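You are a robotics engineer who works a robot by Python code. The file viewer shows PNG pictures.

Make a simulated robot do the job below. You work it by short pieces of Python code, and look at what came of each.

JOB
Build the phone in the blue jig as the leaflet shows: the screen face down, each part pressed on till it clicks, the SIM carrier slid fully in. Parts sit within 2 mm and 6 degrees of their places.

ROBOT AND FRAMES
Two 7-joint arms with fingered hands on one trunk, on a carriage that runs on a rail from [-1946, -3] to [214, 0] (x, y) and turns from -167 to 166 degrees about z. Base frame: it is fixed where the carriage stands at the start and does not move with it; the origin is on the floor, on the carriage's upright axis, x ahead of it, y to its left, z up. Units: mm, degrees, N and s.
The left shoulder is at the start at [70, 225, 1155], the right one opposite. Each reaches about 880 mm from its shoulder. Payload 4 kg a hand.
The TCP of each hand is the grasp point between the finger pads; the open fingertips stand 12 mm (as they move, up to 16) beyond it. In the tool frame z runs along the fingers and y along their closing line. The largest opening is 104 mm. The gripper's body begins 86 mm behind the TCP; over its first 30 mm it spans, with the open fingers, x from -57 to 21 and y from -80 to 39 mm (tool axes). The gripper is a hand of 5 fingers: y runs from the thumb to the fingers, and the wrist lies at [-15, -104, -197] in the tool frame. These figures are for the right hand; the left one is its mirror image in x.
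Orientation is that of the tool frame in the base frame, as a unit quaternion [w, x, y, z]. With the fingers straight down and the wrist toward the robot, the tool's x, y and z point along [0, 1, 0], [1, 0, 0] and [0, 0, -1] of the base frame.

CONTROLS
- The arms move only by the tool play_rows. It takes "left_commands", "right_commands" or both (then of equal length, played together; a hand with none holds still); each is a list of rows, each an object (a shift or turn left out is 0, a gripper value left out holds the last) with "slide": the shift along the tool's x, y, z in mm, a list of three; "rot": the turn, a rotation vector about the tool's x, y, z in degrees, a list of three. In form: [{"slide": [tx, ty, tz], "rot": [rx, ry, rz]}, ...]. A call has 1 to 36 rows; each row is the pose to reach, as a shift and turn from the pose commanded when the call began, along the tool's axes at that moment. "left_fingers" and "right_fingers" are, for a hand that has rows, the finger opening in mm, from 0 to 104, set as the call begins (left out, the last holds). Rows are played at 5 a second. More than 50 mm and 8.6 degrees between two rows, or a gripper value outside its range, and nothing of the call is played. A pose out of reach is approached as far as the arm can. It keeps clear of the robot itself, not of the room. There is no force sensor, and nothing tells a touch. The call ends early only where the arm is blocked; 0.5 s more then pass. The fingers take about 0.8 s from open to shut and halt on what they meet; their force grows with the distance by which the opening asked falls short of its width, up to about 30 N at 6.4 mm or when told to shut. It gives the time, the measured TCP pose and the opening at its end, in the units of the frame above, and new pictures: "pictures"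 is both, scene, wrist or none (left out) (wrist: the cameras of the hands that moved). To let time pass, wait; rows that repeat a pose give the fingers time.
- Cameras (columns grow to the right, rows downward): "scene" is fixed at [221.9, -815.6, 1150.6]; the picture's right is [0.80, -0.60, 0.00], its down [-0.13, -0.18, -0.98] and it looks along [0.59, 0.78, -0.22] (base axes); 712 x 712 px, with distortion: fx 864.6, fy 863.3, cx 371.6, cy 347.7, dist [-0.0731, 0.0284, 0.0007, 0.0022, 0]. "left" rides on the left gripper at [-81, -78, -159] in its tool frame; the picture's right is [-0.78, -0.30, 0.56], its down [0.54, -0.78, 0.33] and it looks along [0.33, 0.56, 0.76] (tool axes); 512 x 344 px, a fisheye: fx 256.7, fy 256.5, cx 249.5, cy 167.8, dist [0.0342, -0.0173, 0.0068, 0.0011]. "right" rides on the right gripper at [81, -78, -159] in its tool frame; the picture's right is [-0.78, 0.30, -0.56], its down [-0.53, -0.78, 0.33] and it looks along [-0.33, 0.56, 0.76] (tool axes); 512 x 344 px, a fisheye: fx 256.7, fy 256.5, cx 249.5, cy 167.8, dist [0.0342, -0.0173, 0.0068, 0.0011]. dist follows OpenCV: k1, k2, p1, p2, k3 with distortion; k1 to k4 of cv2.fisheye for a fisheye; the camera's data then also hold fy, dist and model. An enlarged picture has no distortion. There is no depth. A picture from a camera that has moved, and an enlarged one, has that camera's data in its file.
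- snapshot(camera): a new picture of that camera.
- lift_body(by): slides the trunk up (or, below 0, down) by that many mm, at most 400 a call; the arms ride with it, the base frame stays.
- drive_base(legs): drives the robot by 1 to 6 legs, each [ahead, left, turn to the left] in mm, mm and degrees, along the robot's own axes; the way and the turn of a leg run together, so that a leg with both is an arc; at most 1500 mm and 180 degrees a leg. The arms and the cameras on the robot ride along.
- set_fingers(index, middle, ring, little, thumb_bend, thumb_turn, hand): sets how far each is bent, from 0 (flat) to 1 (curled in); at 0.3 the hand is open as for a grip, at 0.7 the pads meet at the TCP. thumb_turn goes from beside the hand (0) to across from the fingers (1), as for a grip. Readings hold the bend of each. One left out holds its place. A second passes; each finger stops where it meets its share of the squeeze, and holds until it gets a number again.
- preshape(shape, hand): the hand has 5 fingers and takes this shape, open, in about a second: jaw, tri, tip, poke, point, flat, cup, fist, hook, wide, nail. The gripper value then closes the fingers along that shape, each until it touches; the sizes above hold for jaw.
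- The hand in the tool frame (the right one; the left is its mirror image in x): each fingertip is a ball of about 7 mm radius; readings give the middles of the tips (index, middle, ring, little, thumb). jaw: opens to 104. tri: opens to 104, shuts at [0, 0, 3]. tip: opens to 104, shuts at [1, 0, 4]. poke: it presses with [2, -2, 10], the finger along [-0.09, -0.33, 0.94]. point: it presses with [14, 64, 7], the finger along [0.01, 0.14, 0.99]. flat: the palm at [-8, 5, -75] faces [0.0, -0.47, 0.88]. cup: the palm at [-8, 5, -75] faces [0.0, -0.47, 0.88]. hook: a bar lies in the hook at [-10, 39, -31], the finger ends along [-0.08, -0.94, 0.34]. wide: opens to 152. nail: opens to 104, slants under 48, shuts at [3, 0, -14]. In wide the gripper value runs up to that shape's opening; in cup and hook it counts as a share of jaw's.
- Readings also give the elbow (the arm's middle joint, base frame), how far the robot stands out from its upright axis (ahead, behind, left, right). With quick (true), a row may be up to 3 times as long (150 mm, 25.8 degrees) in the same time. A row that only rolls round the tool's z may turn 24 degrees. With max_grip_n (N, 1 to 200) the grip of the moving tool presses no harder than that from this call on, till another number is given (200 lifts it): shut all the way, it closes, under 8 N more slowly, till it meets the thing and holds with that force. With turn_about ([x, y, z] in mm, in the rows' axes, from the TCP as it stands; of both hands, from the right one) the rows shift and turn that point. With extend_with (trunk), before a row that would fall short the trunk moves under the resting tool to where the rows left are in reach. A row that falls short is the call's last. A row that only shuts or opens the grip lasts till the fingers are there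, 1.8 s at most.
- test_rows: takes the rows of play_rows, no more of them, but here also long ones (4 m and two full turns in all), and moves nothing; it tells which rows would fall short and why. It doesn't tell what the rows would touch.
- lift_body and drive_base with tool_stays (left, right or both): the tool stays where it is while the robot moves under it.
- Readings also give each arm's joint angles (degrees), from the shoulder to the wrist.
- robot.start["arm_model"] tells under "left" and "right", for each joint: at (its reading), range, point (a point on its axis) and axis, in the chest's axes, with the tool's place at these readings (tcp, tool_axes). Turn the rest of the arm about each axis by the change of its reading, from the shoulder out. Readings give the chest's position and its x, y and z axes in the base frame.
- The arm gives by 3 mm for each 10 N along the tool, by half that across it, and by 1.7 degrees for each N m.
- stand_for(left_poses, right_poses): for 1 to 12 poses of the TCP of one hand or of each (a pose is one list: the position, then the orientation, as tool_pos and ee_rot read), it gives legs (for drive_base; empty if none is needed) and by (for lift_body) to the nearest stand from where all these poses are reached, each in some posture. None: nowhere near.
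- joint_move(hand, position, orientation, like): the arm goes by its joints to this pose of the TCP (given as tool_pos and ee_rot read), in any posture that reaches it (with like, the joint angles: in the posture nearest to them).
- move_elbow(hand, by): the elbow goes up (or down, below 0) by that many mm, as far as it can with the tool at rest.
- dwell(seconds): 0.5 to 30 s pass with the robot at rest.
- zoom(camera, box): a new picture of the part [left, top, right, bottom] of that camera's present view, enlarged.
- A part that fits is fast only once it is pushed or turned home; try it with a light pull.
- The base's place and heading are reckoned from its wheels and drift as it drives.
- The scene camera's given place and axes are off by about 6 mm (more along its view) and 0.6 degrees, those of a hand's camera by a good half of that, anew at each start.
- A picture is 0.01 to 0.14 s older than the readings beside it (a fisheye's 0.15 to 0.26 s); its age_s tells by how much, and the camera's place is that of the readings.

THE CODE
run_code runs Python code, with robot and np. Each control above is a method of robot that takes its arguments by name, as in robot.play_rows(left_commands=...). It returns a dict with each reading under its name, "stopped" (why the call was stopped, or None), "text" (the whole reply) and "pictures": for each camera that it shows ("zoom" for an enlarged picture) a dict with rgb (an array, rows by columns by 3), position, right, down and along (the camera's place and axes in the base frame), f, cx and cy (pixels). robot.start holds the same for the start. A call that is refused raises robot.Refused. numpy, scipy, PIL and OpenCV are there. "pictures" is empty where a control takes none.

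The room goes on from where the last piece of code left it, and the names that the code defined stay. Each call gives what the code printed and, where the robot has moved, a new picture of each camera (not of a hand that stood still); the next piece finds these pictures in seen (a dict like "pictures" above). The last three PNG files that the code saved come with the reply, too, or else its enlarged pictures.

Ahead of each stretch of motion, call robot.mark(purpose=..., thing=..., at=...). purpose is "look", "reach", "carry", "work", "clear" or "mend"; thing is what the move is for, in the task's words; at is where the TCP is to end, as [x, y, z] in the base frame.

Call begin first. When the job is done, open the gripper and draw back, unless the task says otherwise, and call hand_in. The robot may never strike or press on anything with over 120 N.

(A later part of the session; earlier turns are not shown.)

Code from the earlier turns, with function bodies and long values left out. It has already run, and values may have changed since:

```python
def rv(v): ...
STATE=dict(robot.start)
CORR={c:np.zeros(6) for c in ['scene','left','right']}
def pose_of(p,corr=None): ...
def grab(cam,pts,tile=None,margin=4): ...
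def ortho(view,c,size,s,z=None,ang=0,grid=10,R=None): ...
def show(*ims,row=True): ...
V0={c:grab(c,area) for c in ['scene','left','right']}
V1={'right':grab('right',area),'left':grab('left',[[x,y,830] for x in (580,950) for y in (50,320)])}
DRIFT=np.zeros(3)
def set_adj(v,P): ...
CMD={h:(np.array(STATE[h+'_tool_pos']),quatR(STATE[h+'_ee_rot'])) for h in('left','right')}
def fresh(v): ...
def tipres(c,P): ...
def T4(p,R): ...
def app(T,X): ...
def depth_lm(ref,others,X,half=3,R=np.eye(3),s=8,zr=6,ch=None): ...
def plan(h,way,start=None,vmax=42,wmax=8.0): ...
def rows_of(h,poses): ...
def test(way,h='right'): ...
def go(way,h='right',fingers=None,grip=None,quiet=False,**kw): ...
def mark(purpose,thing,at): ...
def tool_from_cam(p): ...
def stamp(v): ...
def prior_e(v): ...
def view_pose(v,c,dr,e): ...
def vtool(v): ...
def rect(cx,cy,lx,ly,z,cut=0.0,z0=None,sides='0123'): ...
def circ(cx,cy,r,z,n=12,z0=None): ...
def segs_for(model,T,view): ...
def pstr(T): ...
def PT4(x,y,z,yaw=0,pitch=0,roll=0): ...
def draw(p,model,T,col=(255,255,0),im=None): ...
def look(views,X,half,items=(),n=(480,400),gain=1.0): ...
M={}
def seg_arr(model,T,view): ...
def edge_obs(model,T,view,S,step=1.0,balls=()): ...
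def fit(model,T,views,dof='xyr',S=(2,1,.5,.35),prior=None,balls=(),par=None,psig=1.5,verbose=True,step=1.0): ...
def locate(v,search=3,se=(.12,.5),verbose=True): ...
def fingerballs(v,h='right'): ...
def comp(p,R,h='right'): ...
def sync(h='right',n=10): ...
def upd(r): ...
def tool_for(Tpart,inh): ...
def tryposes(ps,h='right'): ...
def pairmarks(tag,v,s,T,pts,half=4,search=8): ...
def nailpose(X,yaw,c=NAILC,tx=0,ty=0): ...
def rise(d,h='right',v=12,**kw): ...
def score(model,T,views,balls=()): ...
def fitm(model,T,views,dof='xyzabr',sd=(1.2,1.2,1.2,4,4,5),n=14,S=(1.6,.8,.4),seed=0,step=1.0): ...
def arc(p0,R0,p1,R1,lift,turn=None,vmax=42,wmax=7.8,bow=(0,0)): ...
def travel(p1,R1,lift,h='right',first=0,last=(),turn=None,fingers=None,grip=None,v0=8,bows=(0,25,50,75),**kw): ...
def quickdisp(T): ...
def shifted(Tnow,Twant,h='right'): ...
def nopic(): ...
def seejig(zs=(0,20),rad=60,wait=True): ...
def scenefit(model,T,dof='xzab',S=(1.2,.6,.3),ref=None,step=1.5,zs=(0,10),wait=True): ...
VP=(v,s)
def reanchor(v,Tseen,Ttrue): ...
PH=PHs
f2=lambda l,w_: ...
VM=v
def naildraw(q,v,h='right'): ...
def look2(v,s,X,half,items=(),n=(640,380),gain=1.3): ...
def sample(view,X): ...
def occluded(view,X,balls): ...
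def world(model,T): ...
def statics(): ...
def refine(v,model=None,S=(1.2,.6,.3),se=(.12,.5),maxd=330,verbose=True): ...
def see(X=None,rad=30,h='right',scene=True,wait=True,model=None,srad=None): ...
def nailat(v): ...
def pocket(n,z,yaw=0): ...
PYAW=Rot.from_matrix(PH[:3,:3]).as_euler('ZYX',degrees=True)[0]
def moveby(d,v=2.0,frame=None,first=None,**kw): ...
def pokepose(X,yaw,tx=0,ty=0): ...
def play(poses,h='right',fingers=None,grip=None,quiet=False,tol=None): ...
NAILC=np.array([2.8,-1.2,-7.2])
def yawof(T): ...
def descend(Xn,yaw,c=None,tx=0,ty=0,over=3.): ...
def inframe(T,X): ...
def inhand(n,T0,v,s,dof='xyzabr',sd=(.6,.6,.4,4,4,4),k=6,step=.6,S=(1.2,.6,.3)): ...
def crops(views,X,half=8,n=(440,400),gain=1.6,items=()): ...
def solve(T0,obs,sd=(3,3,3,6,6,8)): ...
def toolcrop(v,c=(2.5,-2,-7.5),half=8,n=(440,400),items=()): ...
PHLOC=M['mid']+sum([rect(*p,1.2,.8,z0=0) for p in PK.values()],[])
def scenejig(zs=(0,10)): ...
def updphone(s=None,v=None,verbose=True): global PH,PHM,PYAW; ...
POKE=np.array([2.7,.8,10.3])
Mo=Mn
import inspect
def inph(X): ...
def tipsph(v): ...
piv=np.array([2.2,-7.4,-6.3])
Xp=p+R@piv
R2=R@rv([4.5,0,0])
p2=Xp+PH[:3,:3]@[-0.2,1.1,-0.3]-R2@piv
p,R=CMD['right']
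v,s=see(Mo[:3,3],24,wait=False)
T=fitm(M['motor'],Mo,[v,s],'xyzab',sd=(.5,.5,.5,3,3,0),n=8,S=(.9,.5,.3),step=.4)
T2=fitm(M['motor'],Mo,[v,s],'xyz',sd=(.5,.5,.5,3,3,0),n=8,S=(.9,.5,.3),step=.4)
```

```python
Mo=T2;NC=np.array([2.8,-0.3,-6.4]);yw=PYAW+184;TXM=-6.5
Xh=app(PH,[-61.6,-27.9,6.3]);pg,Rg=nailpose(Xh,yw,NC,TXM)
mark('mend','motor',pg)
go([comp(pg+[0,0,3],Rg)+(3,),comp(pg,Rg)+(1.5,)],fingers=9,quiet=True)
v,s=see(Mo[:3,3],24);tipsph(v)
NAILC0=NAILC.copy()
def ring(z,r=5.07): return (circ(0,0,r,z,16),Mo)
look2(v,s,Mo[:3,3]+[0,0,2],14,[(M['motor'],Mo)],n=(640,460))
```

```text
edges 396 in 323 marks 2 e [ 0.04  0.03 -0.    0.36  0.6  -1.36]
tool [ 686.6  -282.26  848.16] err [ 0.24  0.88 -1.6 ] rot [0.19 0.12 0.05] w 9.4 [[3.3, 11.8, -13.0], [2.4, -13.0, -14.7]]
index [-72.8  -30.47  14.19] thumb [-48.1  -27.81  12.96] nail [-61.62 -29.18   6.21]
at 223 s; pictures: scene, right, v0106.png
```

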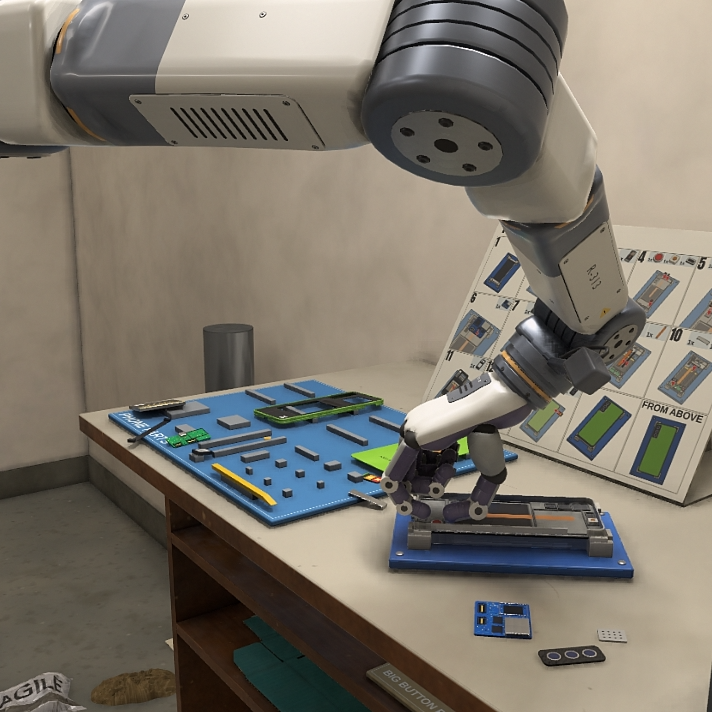

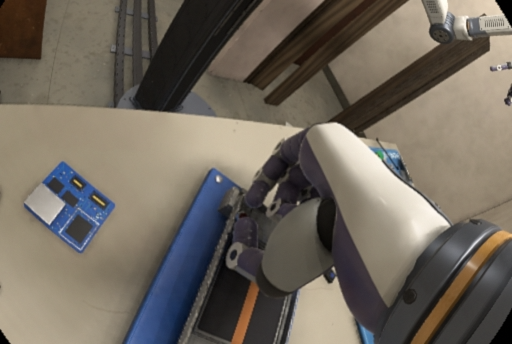

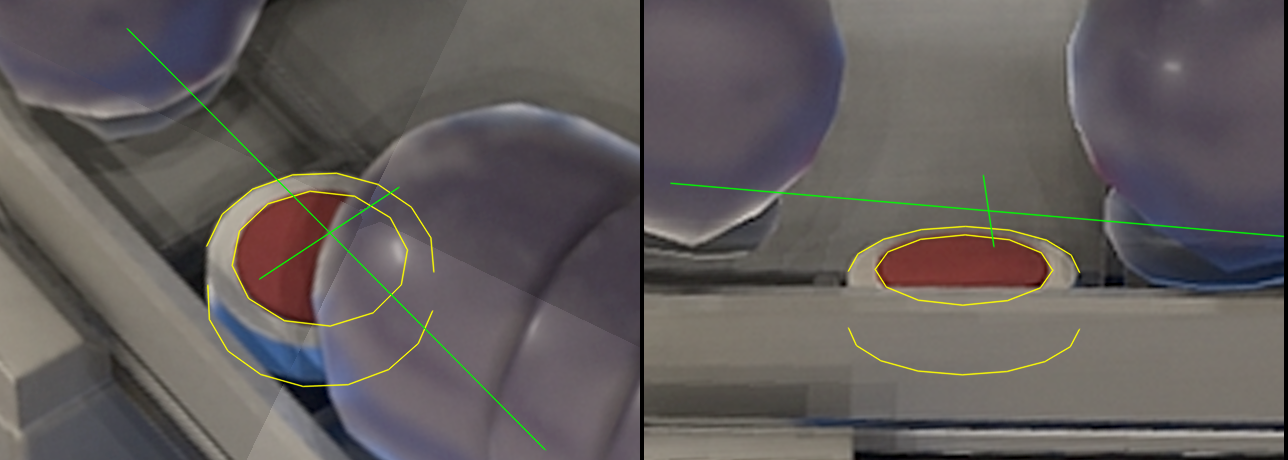

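```python
moveby([1.4,1.3,-4.3],v=1.0,first=-0.3)
v,s=see(Mo[:3,3],24);tipsph(v)
look2(v,s,Mo[:3,3]+[0,0,2],14,[(M['motor'],Mo)],n=(640,460))
```

```text
edges 398 in 280 marks 2 e [ 0.02  0.09  0.01  0.58  1.04 -1.1 ]
tool [ 688.91 -282.43  844.4 ] err [ 0.64  0.67 -1.06] rot [0.19 0.19 0.14] w 9.5 [[3.3, 11.8, -13.0], [2.4, -13.0, -14.7]]
index [-70.95 -29.06  10.45] thumb [-46.25 -26.36   9.19] nail [-59.78 -27.75   2.46]
at 225 s; pictures: scene, right, v0107.png
```

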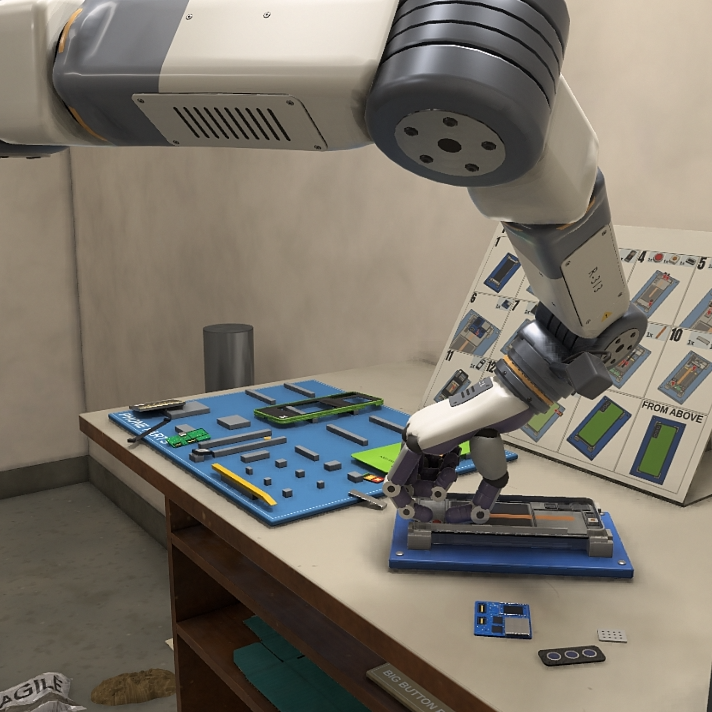

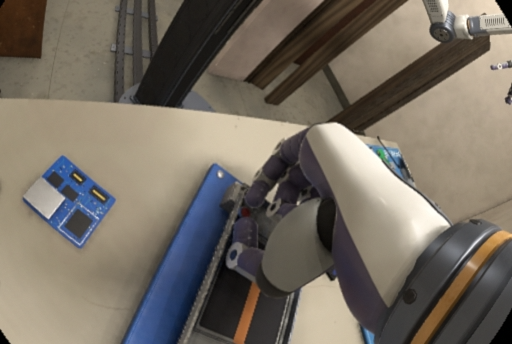

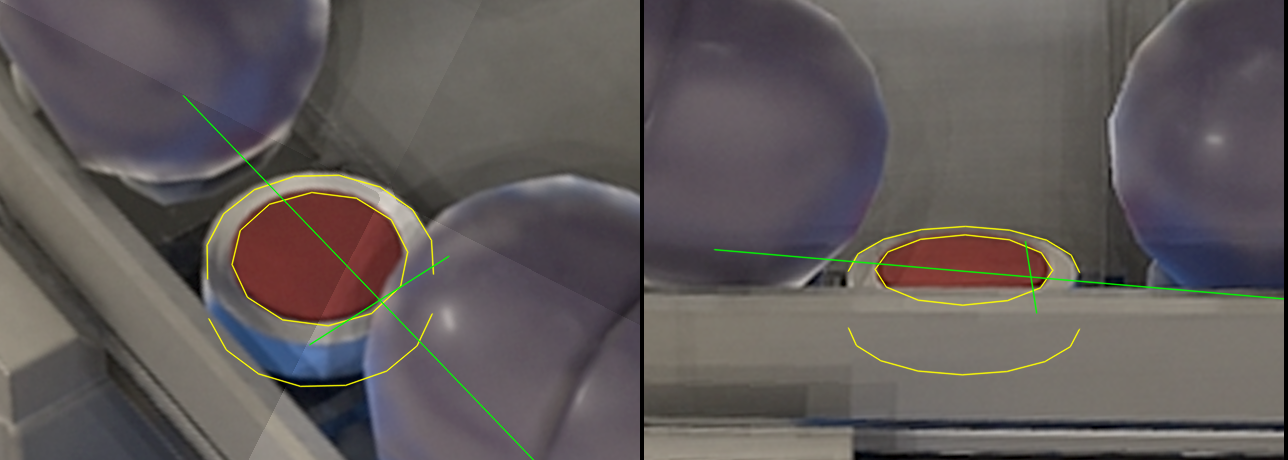

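```python
moveby([-0.7,0,0],v=0.35,fingers=0,grip=3)
print(STATE['right_grip_width'],STATE['right_fingertips'])
v,s=see(Mo[:3,3],24);tipsph(v)
look2(v,s,Mo[:3,3]+[0,0,2],14,[(M['motor'],Mo)],n=(640,460))
```

```text
4.0 [[4.2, 9.2, -13.5], [-7.7, -4.4, -53.2], [-24.8, -6.7, -60.3], [-36.5, -6.9, -66.4], [2.0, -10.7, -14.5]]
edges 392 in 271 marks 2 e [ 0.04  0.01 -0.04 -0.54  0.82 -0.78]
tool [ 688.11 -281.39  844.15] err [ 0.36  1.25 -1.31] rot [0.21 0.09 0.03] w 4.0 [[4.2, 9.2, -13.5], [2.0, -10.7, -14.5]]
index [-69.56 -29.53  10.37] thumb [-49.89 -25.92   9.03] nail [-61.08 -27.52   2.21]
at 227 s; pictures: scene, right, v0108.png
```

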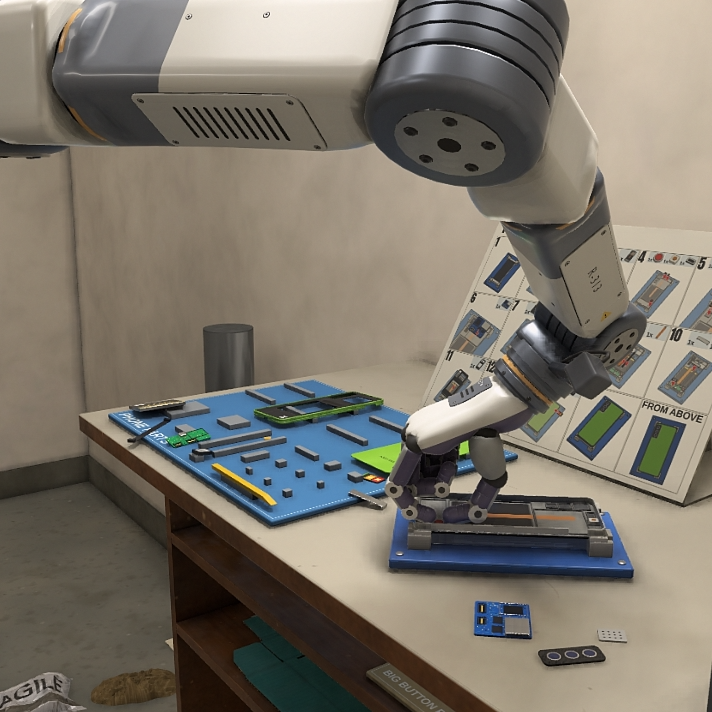

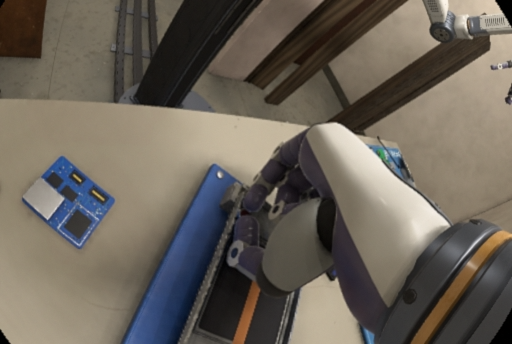

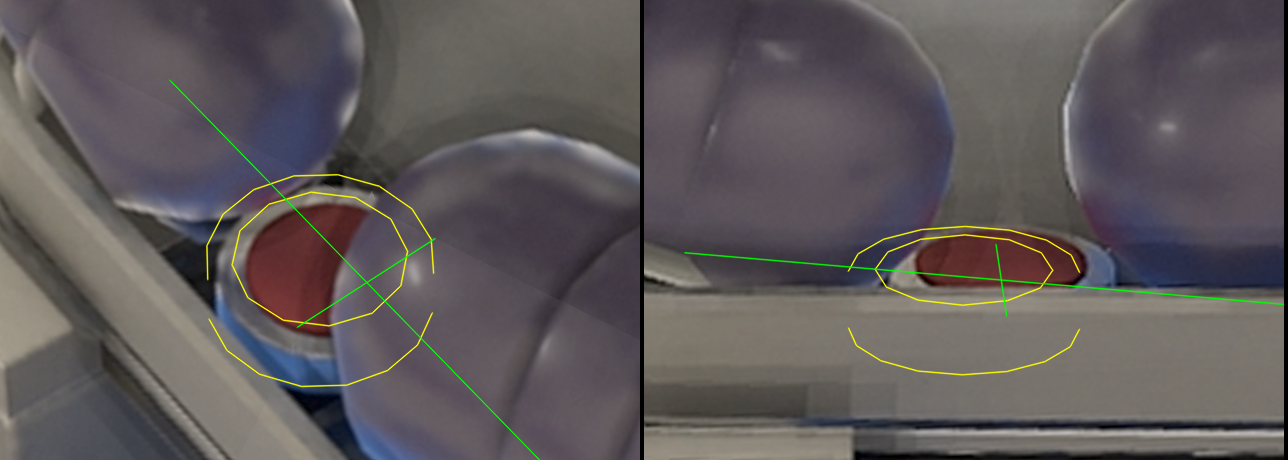

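```python
p,R=CMD['right'];mark('mend','motor',p+[0,0,20])
go([(p+[0,0,3],R,1.5),(p+[0,0,20],R,5)],quiet=True)
X=Mo[:3,3]+[0,0,19]+PH[:3,0]*1.3
v,s=see(X,24);tipsph(v)
T0=Mo.copy();T0[:3,3]=X
T,INH=inhand('motor',T0,v,s,'xyzab',sd=(.8,.8,.8,4,4,0),k=8,step=.4)
print(pstr(np.linalg.inv(PH)@T))
look2(v,s,X,12,[(M['motor'],T)],n=(640,460))
```

```text
edges 474 in 374 marks 2 e [ 0.08  0.   -0.07 -0.12  0.84 -0.19]
tool [ 687.83 -281.23  865.15] err [ 0.08  1.4  -0.31] rot [ 0.28  0.01 -0.05] w 4.2 [[3.9, 8.1, -14.3], [2.0, -10.7, -14.5]]
index [-68.72 -29.24  32.03] thumb [-50.2  -26.04  30.03] nail [-61.4  -27.61  23.2 ]
scores [29, 28, 26, 25, 24]
fit p [688.44 -284.77 869.83] yaw -42.0 pitch 2.6 roll 0.6 pts [25, 78] in [15, 52] med 0.08 
in hand p [2.40 -2.09 -4.96] yaw -86.0 pitch 4.1 roll -179.1
p [-59.82 -27.09 21.57] yaw -0.0 pitch 2.6 roll 0.6
at 229 s; pictures: scene, right, v0109.png
```

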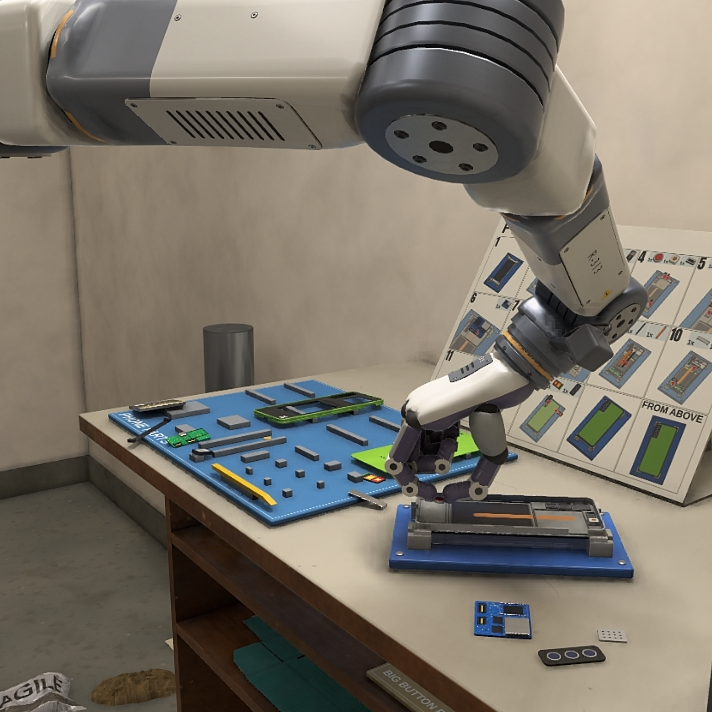

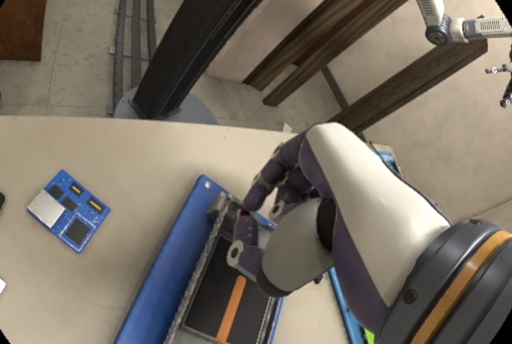

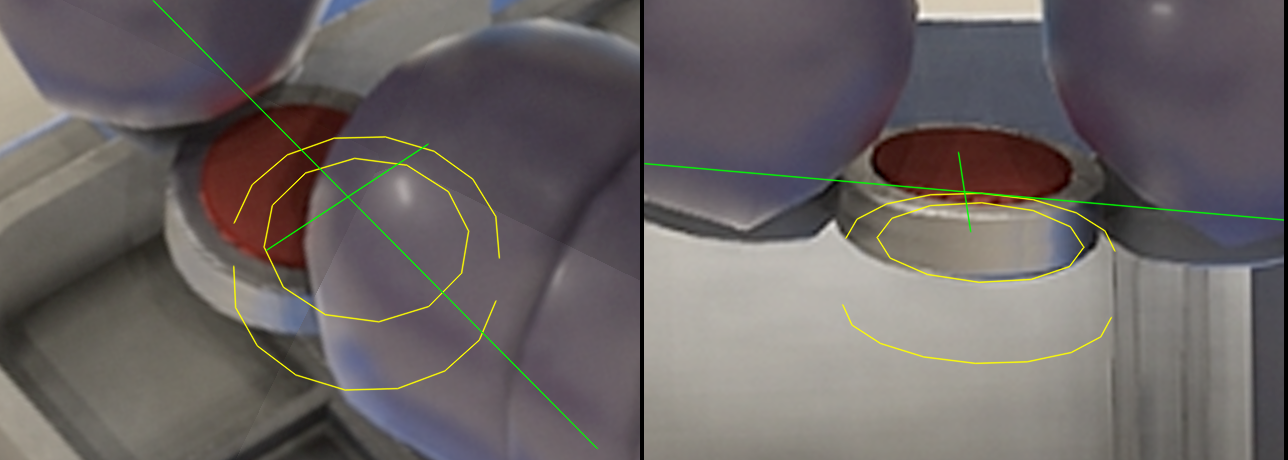

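```python
T0=PH@PT4(-60.2,-28.6,25.0,0,3,3)
T,INH=inhand('motor',T0,v,s,'xyzab',sd=(.5,.5,.5,4,4,0),k=8,step=.4,S=(.9,.5,.3))
print(pstr(np.linalg.inv(PH)@T))
look2(v,s,T[:3,3],10,[(M['motor'],T)],n=(640,460))
v2=grab('right',[app(PH,[-62+a,-29+b,0]) for a in(-12,12) for b in(-12,12)]);v2['e']=v['e'];set_adj(v2,view_pose(v2,CORR['right'],DRIFT,v['e']))
look([v2],app(PH,[-62,-29,0]),11,[],n=(700,600),gain=1.8)
```

```text
scores [28, 26, 25, 24, 24]
fit p [686.16 -285.55 873.50] yaw -42.0 pitch 0.3 roll -1.0 pts [47, 64] in [39, 41] med 0.04 
in hand p [4.40 -0.35 -8.46] yaw -85.9 pitch 6.4 roll 179.3
p [-60.99 -29.19 25.24] yaw -0.1 pitch 0.3 roll -1.0
at 229 s; pictures: v0110.png, v0111.png
```

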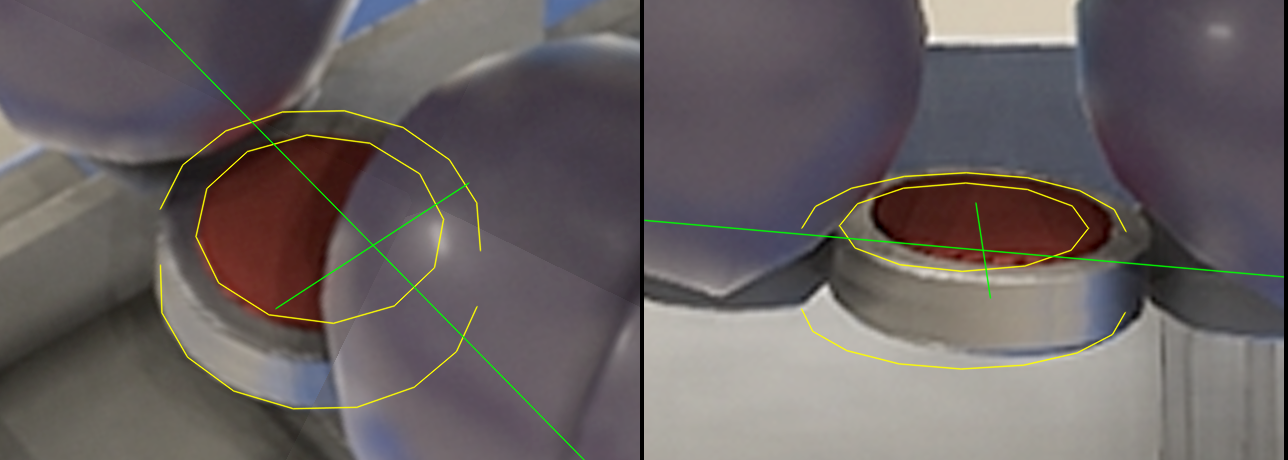

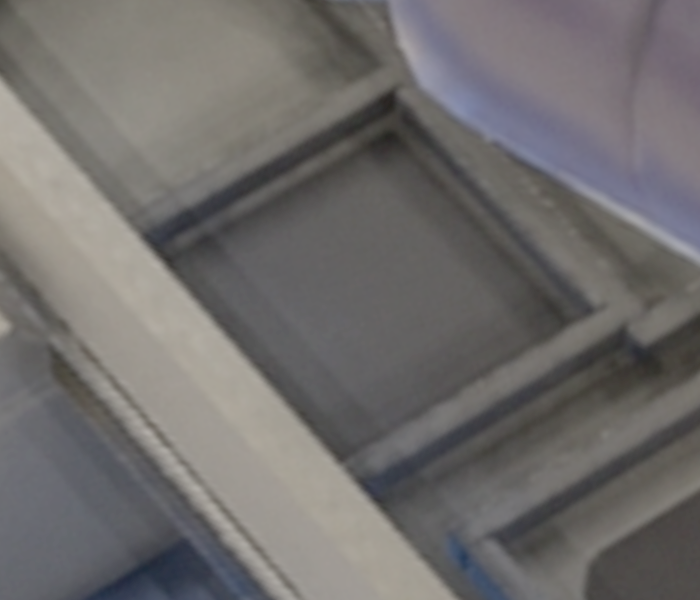

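```python
T0=PH@PT4(-60.15,-28.7,25.3,0,4,0)
T=fit(M['motor'],T0,[s],'xzb',S=(.5,.3,.2),step=.3)
print(pstr(np.linalg.inv(PH)@T))
look2(v,s,T[:3,3],10,[(M['motor'],T)],n=(640,460))
print(inph(pose_of(v['raw'])[1])-inph(T[:3,3]),inph(pose_of(s['raw'])[1])-inph(T[:3,3]))
look([v2,s],app(PH,[-62,-29,0]),11,[(PHLOC,PH),(rect(0,0,10.8,10.8,1.2),pocket('motor',0))],n=(600,500),gain=1.8)
```

```text
fit p [687.20 -285.82 873.67] yaw -42.0 pitch -1.0 roll -0.0 pts [87] in [61] med 0.06 
p [-60.04 -28.70 25.40] yaw -0.0 pitch -1.0 roll -0.0
[ 93.97 -69.92 138.63] [   8.26 -703.62  281.77]
at 229 s; pictures: v0112.png, v0113.png
```

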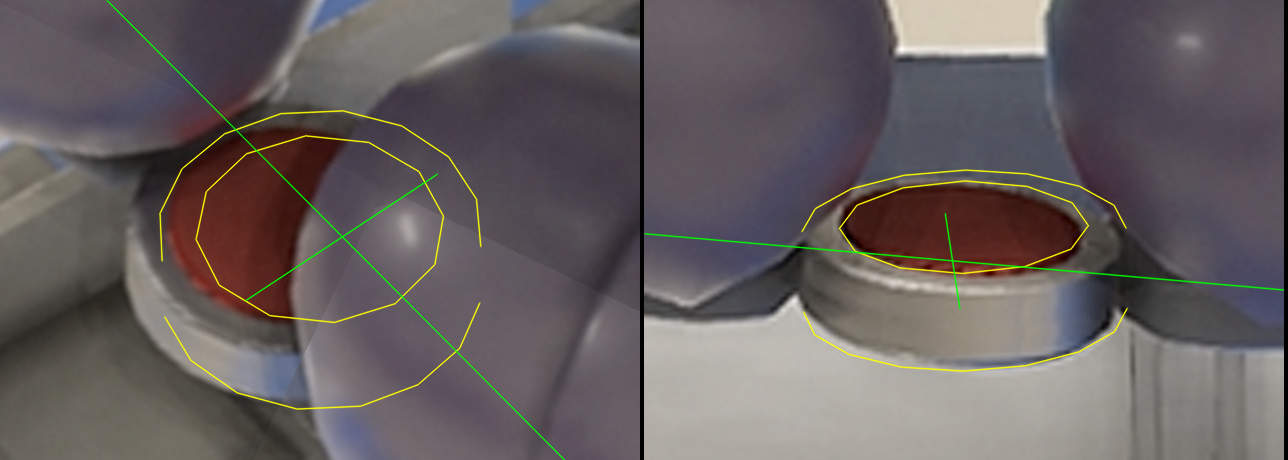

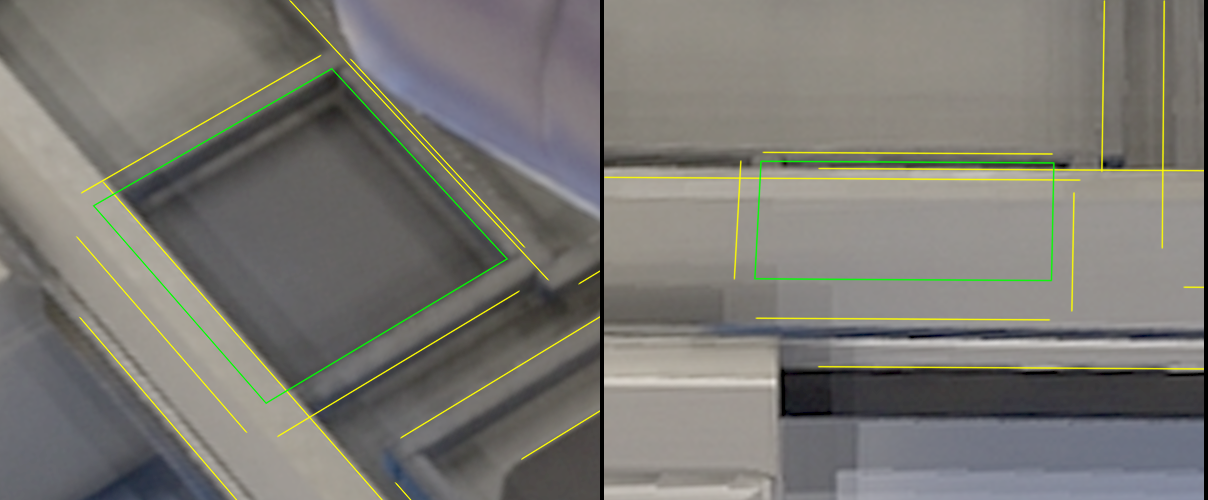

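```python
mark('mend','motor',CMD['right'][0]+[0,0,-21])
p,R=CMD['right'];d=PH[:3,:3]@[-1.3,0.2,0]
go([(p+d+[0,0,-14],R,5),(p+d+[0,0,-19.6],R,1.8)],quiet=True)
v,s=see(Mo[:3,3],24);tipsph(v)
T0=PH@PT4(-61.8,-28.9,5.2,0,2,0)
T=fitm(M['motor'],T0,[v,s],'xyz',sd=(.6,.6,.6,4,4,0),n=10,S=(.9,.5,.3),step=.3)
print(pstr(np.linalg.inv(PH)@T))
look2(v,s,T[:3,3],11,[(M['motor'],T),(rect(0,0,10.8,10.8,1.2),pocket('motor',0))],n=(640,460))
```

```text
edges 392 in 276 marks 2 e [ 0.04  0.01 -0.01 -0.22  1.21 -0.28]
tool [ 687.49 -281.13  844.79] err [ 0.57  0.49 -1.07] rot [ 0.19  0.07 -0.01] w 2.6 [[2.6, 8.7, -12.2], [2.0, -10.7, -14.5]]
index [-69.97 -28.13   9.66] thumb [-50.53 -26.16   9.67] nail [-61.72 -27.75   2.84]
scores [22, 22, 22, 20, 20]
fit p [685.52 -285.34 852.72] yaw -42.0 pitch 2.0 roll 0.0 pts [48, 69] in [29, 40] med 0.09 
p [-61.61 -29.47 4.45] yaw -0.0 pitch 2.0 roll -0.0
at 231 s; pictures: scene, right, v0114.png
```

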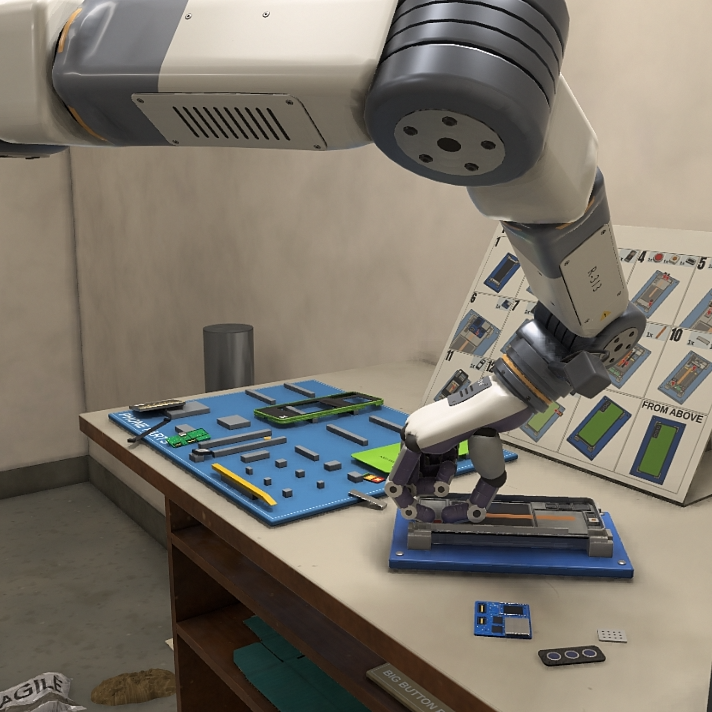

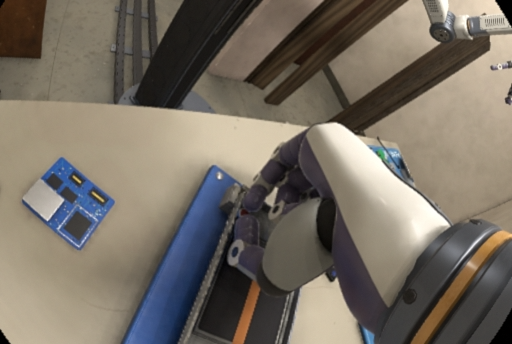

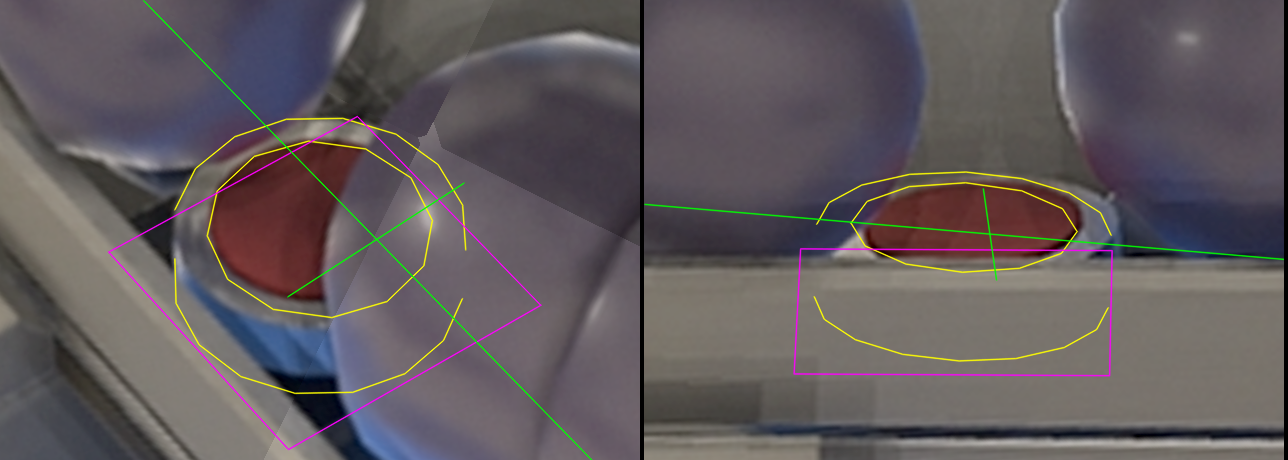

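```python
p,R=CMD['right'];mark('mend','motor',p+[0,0,32])
go([(p+PH[:3,:3]@[-0.2,0.3,-0.2],R,1)],quiet=True)
play([CMD['right']],fingers=9,quiet=True)
Xm=app(PH,[-61.9,-28.3,3.9]);yp=PYAW+184
pg,Rg=pokepose(Xm+[0,0,14],yp)
p,R=CMD['right']
go([(p+[0,0,4],R,2),(p+[0,0,12],R,6),comp(pg,Rg)+(9,)],quiet=True)
upd(robot.preshape(shape='poke',hand='right'))
v,s=see(Mo[:3,3]+[0,0,5],24)
T=fitm(M['motor'],Mo,[v,s],'xyz',sd=(.6,.6,.6,4,4,0),n=10,S=(.9,.5,.3),step=.3)
print(pstr(np.linalg.inv(PH)@T));p,R=vtool(v);print('tip',inph(p+R@POKE),STATE['right_fingertips'][0])
look([v,s],T[:3,3]+[0,0,7],17,[(M['motor'],T),(circ(0,0,1,0),T4(p+R@POKE,np.eye(3)))],n=(640,600),gain=1.3)
```

```text
edges 568 in 471 marks 2 e [ 0.04 -0.09  0.15 -0.14  0.29 -0.34]
tool [ 688.29 -282.43  876.2 ] err [ 0.48  0.7  -1.34] rot [ 0.28 -0.1   0.23] w 0.2 [[2.2, -1.2, 2.7], [5.8, -2.4, -41.1]]
scores [46, 46, 46, 45, 45]
fit p [685.84 -284.57 851.96] yaw -41.9 pitch 0.0 roll 0.0 pts [153, 88] in [125, 41] med 0.07 
p [-61.89 -28.68 3.69] yaw 0.0 pitch 0.0 roll 0.0
tip [-62.08 -28.18  17.62] [2.2, -1.2, 2.7]
at 237 s; pictures: scene, right, v0115.png
```

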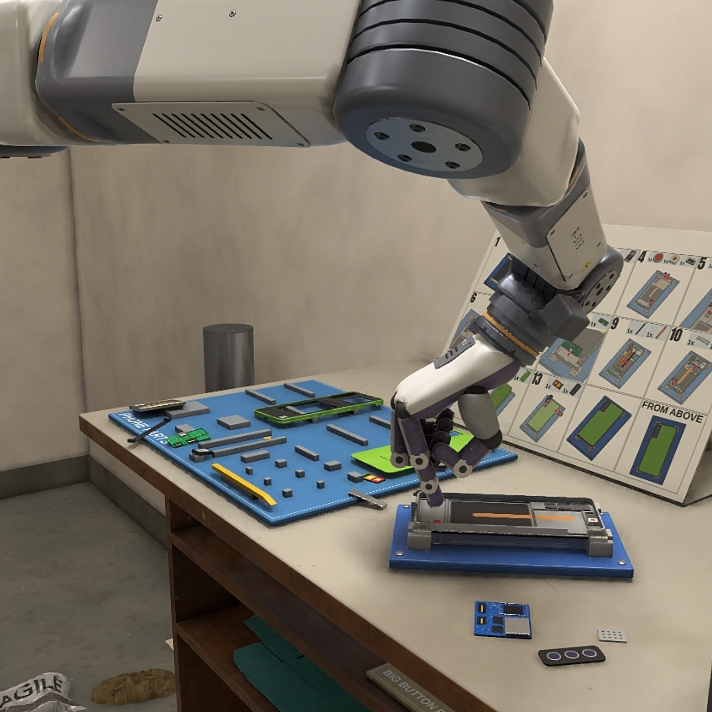

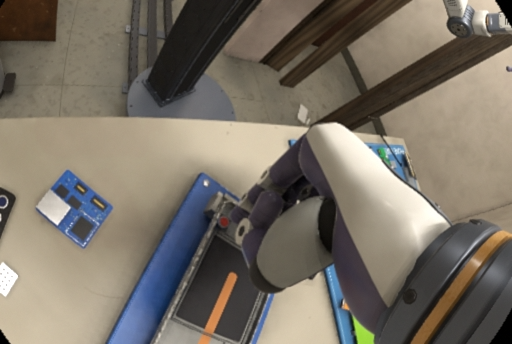

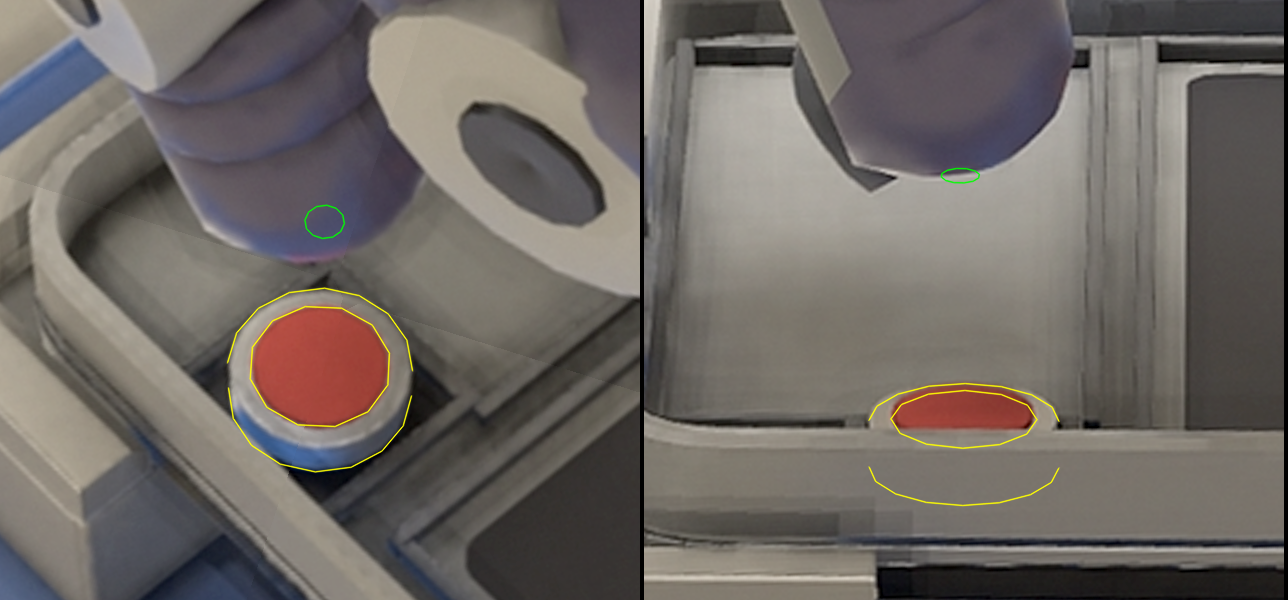

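```python
Mo=T
p,R=CMD['right'];Rp=PH[:3,:3];mark('mend','motor',p+[0,0,-19.5])
a=p+Rp@[1.0,0,-12];b=p+Rp@[1.0,0,-14.5];c=p+Rp@[0.2,0,-19.6]
go([(a,R,5),(b,R,1.3),(c,R,1.3)],quiet=True)
vp,sp=see(Mo[:3,3],20)
go([(b,R,2.5),(p+Rp@[1,0,0],R,6)],quiet=True)
sj=updphone()
v,s=see(Mo[:3,3]+[0,0,5],24)
T=fitm(M['motor'],pocket('motor',3.3),[v,s],'xyz',sd=(.4,.4,.6,4,4,0),n=10,S=(.9,.5,.3),step=.3)
print(pstr(np.linalg.inv(PH)@T))
look([vp,sp,v,s],T[:3,3],10,[(M['motor'],pocket('motor',2.75))],n=(340,300),gain=1.4)
```

```text
edges 453 in 371 marks 3 e [ 0.02 -0.03  0.14 -1.3   1.54 -0.83]
tool [ 687.49 -282.05  859.94] err [-0.47  1.21  2.  ] rot [0.28 0.03 0.22] w 0.2 [[3.1, -1.7, 2.8], [5.8, -2.4, -41.1]]
phone moved p [0.09 0.44 0.00] yaw -0.2 pitch 0.0 roll 0.0 | from first p [0.02 0.21 0.00] yaw -0.2 pitch 0.0 roll 0.0
edges 572 in 441 marks 4 e [ 0.01 -0.1   0.03 -0.    1.22 -0.96]
tool [ 689.41 -283.56  876.82] err [ 0.86  0.23 -0.72] rot [ 0.23 -0.11  0.14] w 0.2 [[3.0, 1.2, 3.4], [5.8, -2.4, -41.1]]
scores [44, 43, 42, 42, 42]
fit p [686.15 -284.21 850.84] yaw -42.2 pitch 0.0 roll 0.0 pts [139, 79] in [123, 47] med 0.05 
p [-61.88 -28.88 2.57] yaw 0.0 pitch 0.0 roll 0.0
at 242 s; pictures: scene, v0116.png
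```

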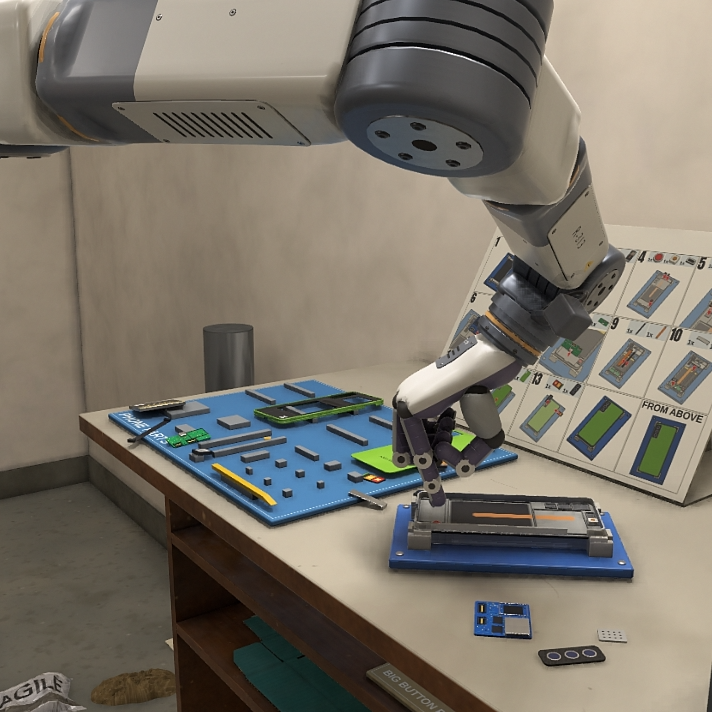

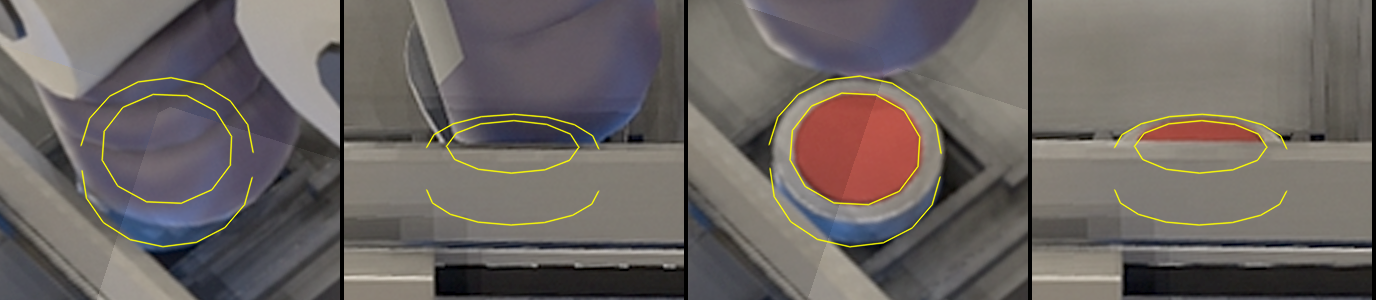

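```python
SEAT={'motor':np.linalg.inv(PH)@T}
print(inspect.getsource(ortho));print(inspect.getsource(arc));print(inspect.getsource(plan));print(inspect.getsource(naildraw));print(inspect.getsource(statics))
for k in('left','right'):
    print(k,pose_of(V0[k]['raw'])[1],pose_of(V1[k]['raw'])[1])
for k in('V2','VM','vr_','v_old','VD','VP'):
    x=globals()[k];print(k,type(x), pose_of(x['raw'])[1] if 'raw' in x else list(x))
```

```text
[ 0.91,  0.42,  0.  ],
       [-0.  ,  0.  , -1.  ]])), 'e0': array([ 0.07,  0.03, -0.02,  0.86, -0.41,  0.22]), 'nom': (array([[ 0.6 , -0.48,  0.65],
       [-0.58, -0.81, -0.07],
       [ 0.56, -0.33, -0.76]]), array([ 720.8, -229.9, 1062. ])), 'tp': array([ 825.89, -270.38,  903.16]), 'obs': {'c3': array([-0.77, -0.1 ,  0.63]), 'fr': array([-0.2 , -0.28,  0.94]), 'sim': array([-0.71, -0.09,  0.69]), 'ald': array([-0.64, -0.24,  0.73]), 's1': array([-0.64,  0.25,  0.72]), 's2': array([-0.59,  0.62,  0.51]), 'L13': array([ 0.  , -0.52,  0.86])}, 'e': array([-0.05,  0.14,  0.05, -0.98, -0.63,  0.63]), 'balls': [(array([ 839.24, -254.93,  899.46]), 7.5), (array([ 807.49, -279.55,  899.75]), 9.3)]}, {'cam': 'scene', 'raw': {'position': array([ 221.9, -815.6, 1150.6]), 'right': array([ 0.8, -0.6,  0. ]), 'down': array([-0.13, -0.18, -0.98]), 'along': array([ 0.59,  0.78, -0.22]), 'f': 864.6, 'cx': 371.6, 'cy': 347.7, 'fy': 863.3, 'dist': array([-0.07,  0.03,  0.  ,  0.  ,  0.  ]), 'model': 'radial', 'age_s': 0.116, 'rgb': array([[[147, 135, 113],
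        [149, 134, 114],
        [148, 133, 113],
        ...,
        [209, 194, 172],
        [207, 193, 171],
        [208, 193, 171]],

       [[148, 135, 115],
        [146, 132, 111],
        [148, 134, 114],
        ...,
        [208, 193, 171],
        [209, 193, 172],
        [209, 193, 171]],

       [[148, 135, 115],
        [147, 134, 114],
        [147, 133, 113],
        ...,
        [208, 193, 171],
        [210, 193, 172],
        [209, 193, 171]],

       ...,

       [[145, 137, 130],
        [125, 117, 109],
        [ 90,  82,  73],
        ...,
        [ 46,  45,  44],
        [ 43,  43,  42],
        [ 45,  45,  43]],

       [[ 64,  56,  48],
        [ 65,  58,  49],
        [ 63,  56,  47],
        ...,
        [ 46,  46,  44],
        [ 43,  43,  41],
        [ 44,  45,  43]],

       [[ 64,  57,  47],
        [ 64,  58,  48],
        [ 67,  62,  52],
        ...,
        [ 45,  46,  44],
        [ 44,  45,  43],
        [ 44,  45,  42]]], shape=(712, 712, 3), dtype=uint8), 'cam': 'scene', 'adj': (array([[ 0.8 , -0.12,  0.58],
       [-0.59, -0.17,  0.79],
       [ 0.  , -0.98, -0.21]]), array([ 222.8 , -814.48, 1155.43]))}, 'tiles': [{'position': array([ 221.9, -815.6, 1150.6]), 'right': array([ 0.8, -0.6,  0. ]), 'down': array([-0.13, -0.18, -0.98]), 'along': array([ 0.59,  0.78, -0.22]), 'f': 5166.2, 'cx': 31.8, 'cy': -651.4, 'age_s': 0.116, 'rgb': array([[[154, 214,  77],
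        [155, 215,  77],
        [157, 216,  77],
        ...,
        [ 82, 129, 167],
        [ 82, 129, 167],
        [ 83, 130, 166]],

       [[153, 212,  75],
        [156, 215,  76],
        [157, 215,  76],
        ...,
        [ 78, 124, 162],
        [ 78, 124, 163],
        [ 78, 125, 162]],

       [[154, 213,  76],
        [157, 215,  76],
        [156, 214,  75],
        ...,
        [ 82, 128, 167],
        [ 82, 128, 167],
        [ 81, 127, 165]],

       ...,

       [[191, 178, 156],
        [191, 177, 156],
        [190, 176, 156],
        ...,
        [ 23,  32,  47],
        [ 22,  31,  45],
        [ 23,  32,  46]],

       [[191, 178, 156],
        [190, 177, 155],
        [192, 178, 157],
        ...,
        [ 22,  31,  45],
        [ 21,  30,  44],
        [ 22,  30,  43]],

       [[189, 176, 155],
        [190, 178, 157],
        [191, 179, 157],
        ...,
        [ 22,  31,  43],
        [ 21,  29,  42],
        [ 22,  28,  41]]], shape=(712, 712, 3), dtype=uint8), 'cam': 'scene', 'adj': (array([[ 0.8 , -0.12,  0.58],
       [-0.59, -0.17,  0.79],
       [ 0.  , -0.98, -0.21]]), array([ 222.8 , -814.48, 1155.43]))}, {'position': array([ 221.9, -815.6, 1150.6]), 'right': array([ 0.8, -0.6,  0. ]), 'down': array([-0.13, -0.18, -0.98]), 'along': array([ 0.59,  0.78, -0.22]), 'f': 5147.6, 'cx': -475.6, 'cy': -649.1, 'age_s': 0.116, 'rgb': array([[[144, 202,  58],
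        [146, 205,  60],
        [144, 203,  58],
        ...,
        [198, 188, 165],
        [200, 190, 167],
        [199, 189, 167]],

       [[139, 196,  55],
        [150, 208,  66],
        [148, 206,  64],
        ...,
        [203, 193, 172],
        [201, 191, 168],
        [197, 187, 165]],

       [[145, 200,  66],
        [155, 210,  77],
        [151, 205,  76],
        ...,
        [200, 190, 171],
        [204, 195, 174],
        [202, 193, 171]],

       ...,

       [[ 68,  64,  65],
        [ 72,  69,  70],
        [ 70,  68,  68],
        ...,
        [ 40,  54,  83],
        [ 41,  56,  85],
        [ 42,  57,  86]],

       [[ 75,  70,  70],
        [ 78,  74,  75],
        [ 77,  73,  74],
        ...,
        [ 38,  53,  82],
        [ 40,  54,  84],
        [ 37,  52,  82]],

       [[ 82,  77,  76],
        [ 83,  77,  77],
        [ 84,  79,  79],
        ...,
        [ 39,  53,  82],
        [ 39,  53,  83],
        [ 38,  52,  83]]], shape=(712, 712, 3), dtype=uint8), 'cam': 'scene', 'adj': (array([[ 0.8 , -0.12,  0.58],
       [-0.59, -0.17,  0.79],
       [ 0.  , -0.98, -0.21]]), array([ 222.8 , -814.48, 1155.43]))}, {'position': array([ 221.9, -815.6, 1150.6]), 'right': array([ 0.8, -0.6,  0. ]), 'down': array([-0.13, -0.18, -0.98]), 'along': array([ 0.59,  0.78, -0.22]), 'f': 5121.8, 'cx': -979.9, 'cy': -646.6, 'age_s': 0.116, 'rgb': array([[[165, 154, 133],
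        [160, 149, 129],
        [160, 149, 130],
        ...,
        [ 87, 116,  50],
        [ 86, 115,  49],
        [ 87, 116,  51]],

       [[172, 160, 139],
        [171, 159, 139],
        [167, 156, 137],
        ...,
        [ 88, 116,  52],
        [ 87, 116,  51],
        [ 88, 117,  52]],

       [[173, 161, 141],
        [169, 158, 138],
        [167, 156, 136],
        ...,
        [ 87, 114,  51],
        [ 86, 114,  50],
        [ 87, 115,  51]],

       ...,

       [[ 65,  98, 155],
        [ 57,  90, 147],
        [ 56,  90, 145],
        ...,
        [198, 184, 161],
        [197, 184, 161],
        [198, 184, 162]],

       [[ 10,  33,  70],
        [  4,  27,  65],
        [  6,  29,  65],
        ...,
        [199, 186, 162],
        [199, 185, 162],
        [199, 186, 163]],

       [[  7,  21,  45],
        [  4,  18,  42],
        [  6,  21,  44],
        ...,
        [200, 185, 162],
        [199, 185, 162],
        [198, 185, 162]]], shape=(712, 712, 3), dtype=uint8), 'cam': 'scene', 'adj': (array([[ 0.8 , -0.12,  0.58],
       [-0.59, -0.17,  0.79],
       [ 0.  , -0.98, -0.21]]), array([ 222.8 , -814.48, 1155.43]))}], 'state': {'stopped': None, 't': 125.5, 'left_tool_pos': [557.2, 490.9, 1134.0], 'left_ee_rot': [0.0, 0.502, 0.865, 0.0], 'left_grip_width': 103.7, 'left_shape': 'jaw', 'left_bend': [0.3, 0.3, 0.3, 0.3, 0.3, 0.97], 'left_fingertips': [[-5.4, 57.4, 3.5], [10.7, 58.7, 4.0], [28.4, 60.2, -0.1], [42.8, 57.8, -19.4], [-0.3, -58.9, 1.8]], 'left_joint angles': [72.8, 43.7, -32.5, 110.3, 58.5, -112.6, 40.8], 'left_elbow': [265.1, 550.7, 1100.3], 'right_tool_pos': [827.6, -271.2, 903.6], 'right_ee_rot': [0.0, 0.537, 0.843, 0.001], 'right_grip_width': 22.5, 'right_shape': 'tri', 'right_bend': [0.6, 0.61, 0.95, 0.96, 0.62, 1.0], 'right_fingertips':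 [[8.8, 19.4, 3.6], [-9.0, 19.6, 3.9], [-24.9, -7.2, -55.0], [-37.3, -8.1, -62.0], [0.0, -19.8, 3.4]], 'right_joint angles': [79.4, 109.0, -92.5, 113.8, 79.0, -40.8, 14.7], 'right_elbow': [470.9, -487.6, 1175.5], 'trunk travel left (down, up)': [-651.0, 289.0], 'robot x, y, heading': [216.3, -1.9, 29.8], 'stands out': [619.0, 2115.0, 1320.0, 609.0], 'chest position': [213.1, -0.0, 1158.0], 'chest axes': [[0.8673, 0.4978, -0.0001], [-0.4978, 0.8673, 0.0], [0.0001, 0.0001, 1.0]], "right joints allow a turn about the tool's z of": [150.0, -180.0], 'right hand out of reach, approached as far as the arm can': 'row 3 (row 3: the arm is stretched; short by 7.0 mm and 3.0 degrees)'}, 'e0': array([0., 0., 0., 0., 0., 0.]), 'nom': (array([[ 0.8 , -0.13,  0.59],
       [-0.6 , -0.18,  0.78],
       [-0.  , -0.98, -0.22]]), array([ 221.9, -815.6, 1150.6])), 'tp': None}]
at 242 s; pictures: none, as the robot has not moved
```

```python
for k in('left','right'):
    print(k,pose_of(V0[k]['raw'])[1],pose_of(V1[k]['raw'])[1])
for k in('V2','VM','vr_','v_old','VD'):
    x=globals()[k];print(k, pose_of(x['raw'])[1],len(x['tiles']))
print([ (x['cam'],pose_of(x['raw'])[1].round(),len(x['tiles'])) for x in VP])
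```

```text
left [ 462.31  174.56 1289.73] [ 588.94  321.34 1289.98]
right [ 439.84 -204.07 1310.59] [ 696.29  -42.58 1310.7 ]
V2 [ 663.04  214.13 1166.15] 20
VM [ 663.91  104.24 1041.84] 11
vr_ [ 724.97 -229.71 1060.55] 12
v_old [ 694.97 -354.63 1006.95] 9
VD [ 756.91  161.98 1038.61] 18
[('right', array([ 725., -229., 1060.]), 19), ('scene', array([ 223., -814., 1155.]), 3)]
at 242 s; pictures: none, as the robot has not moved
```

```python
a=ortho(V1['right'],[835,-80,0],(190,200),4.0,z=835.4)
b=ortho(VM,[860,-40,0],(110,140),5.7,z=835.4)
show(a,b)
```

```text
at 242 s; pictures: v0117.png
```

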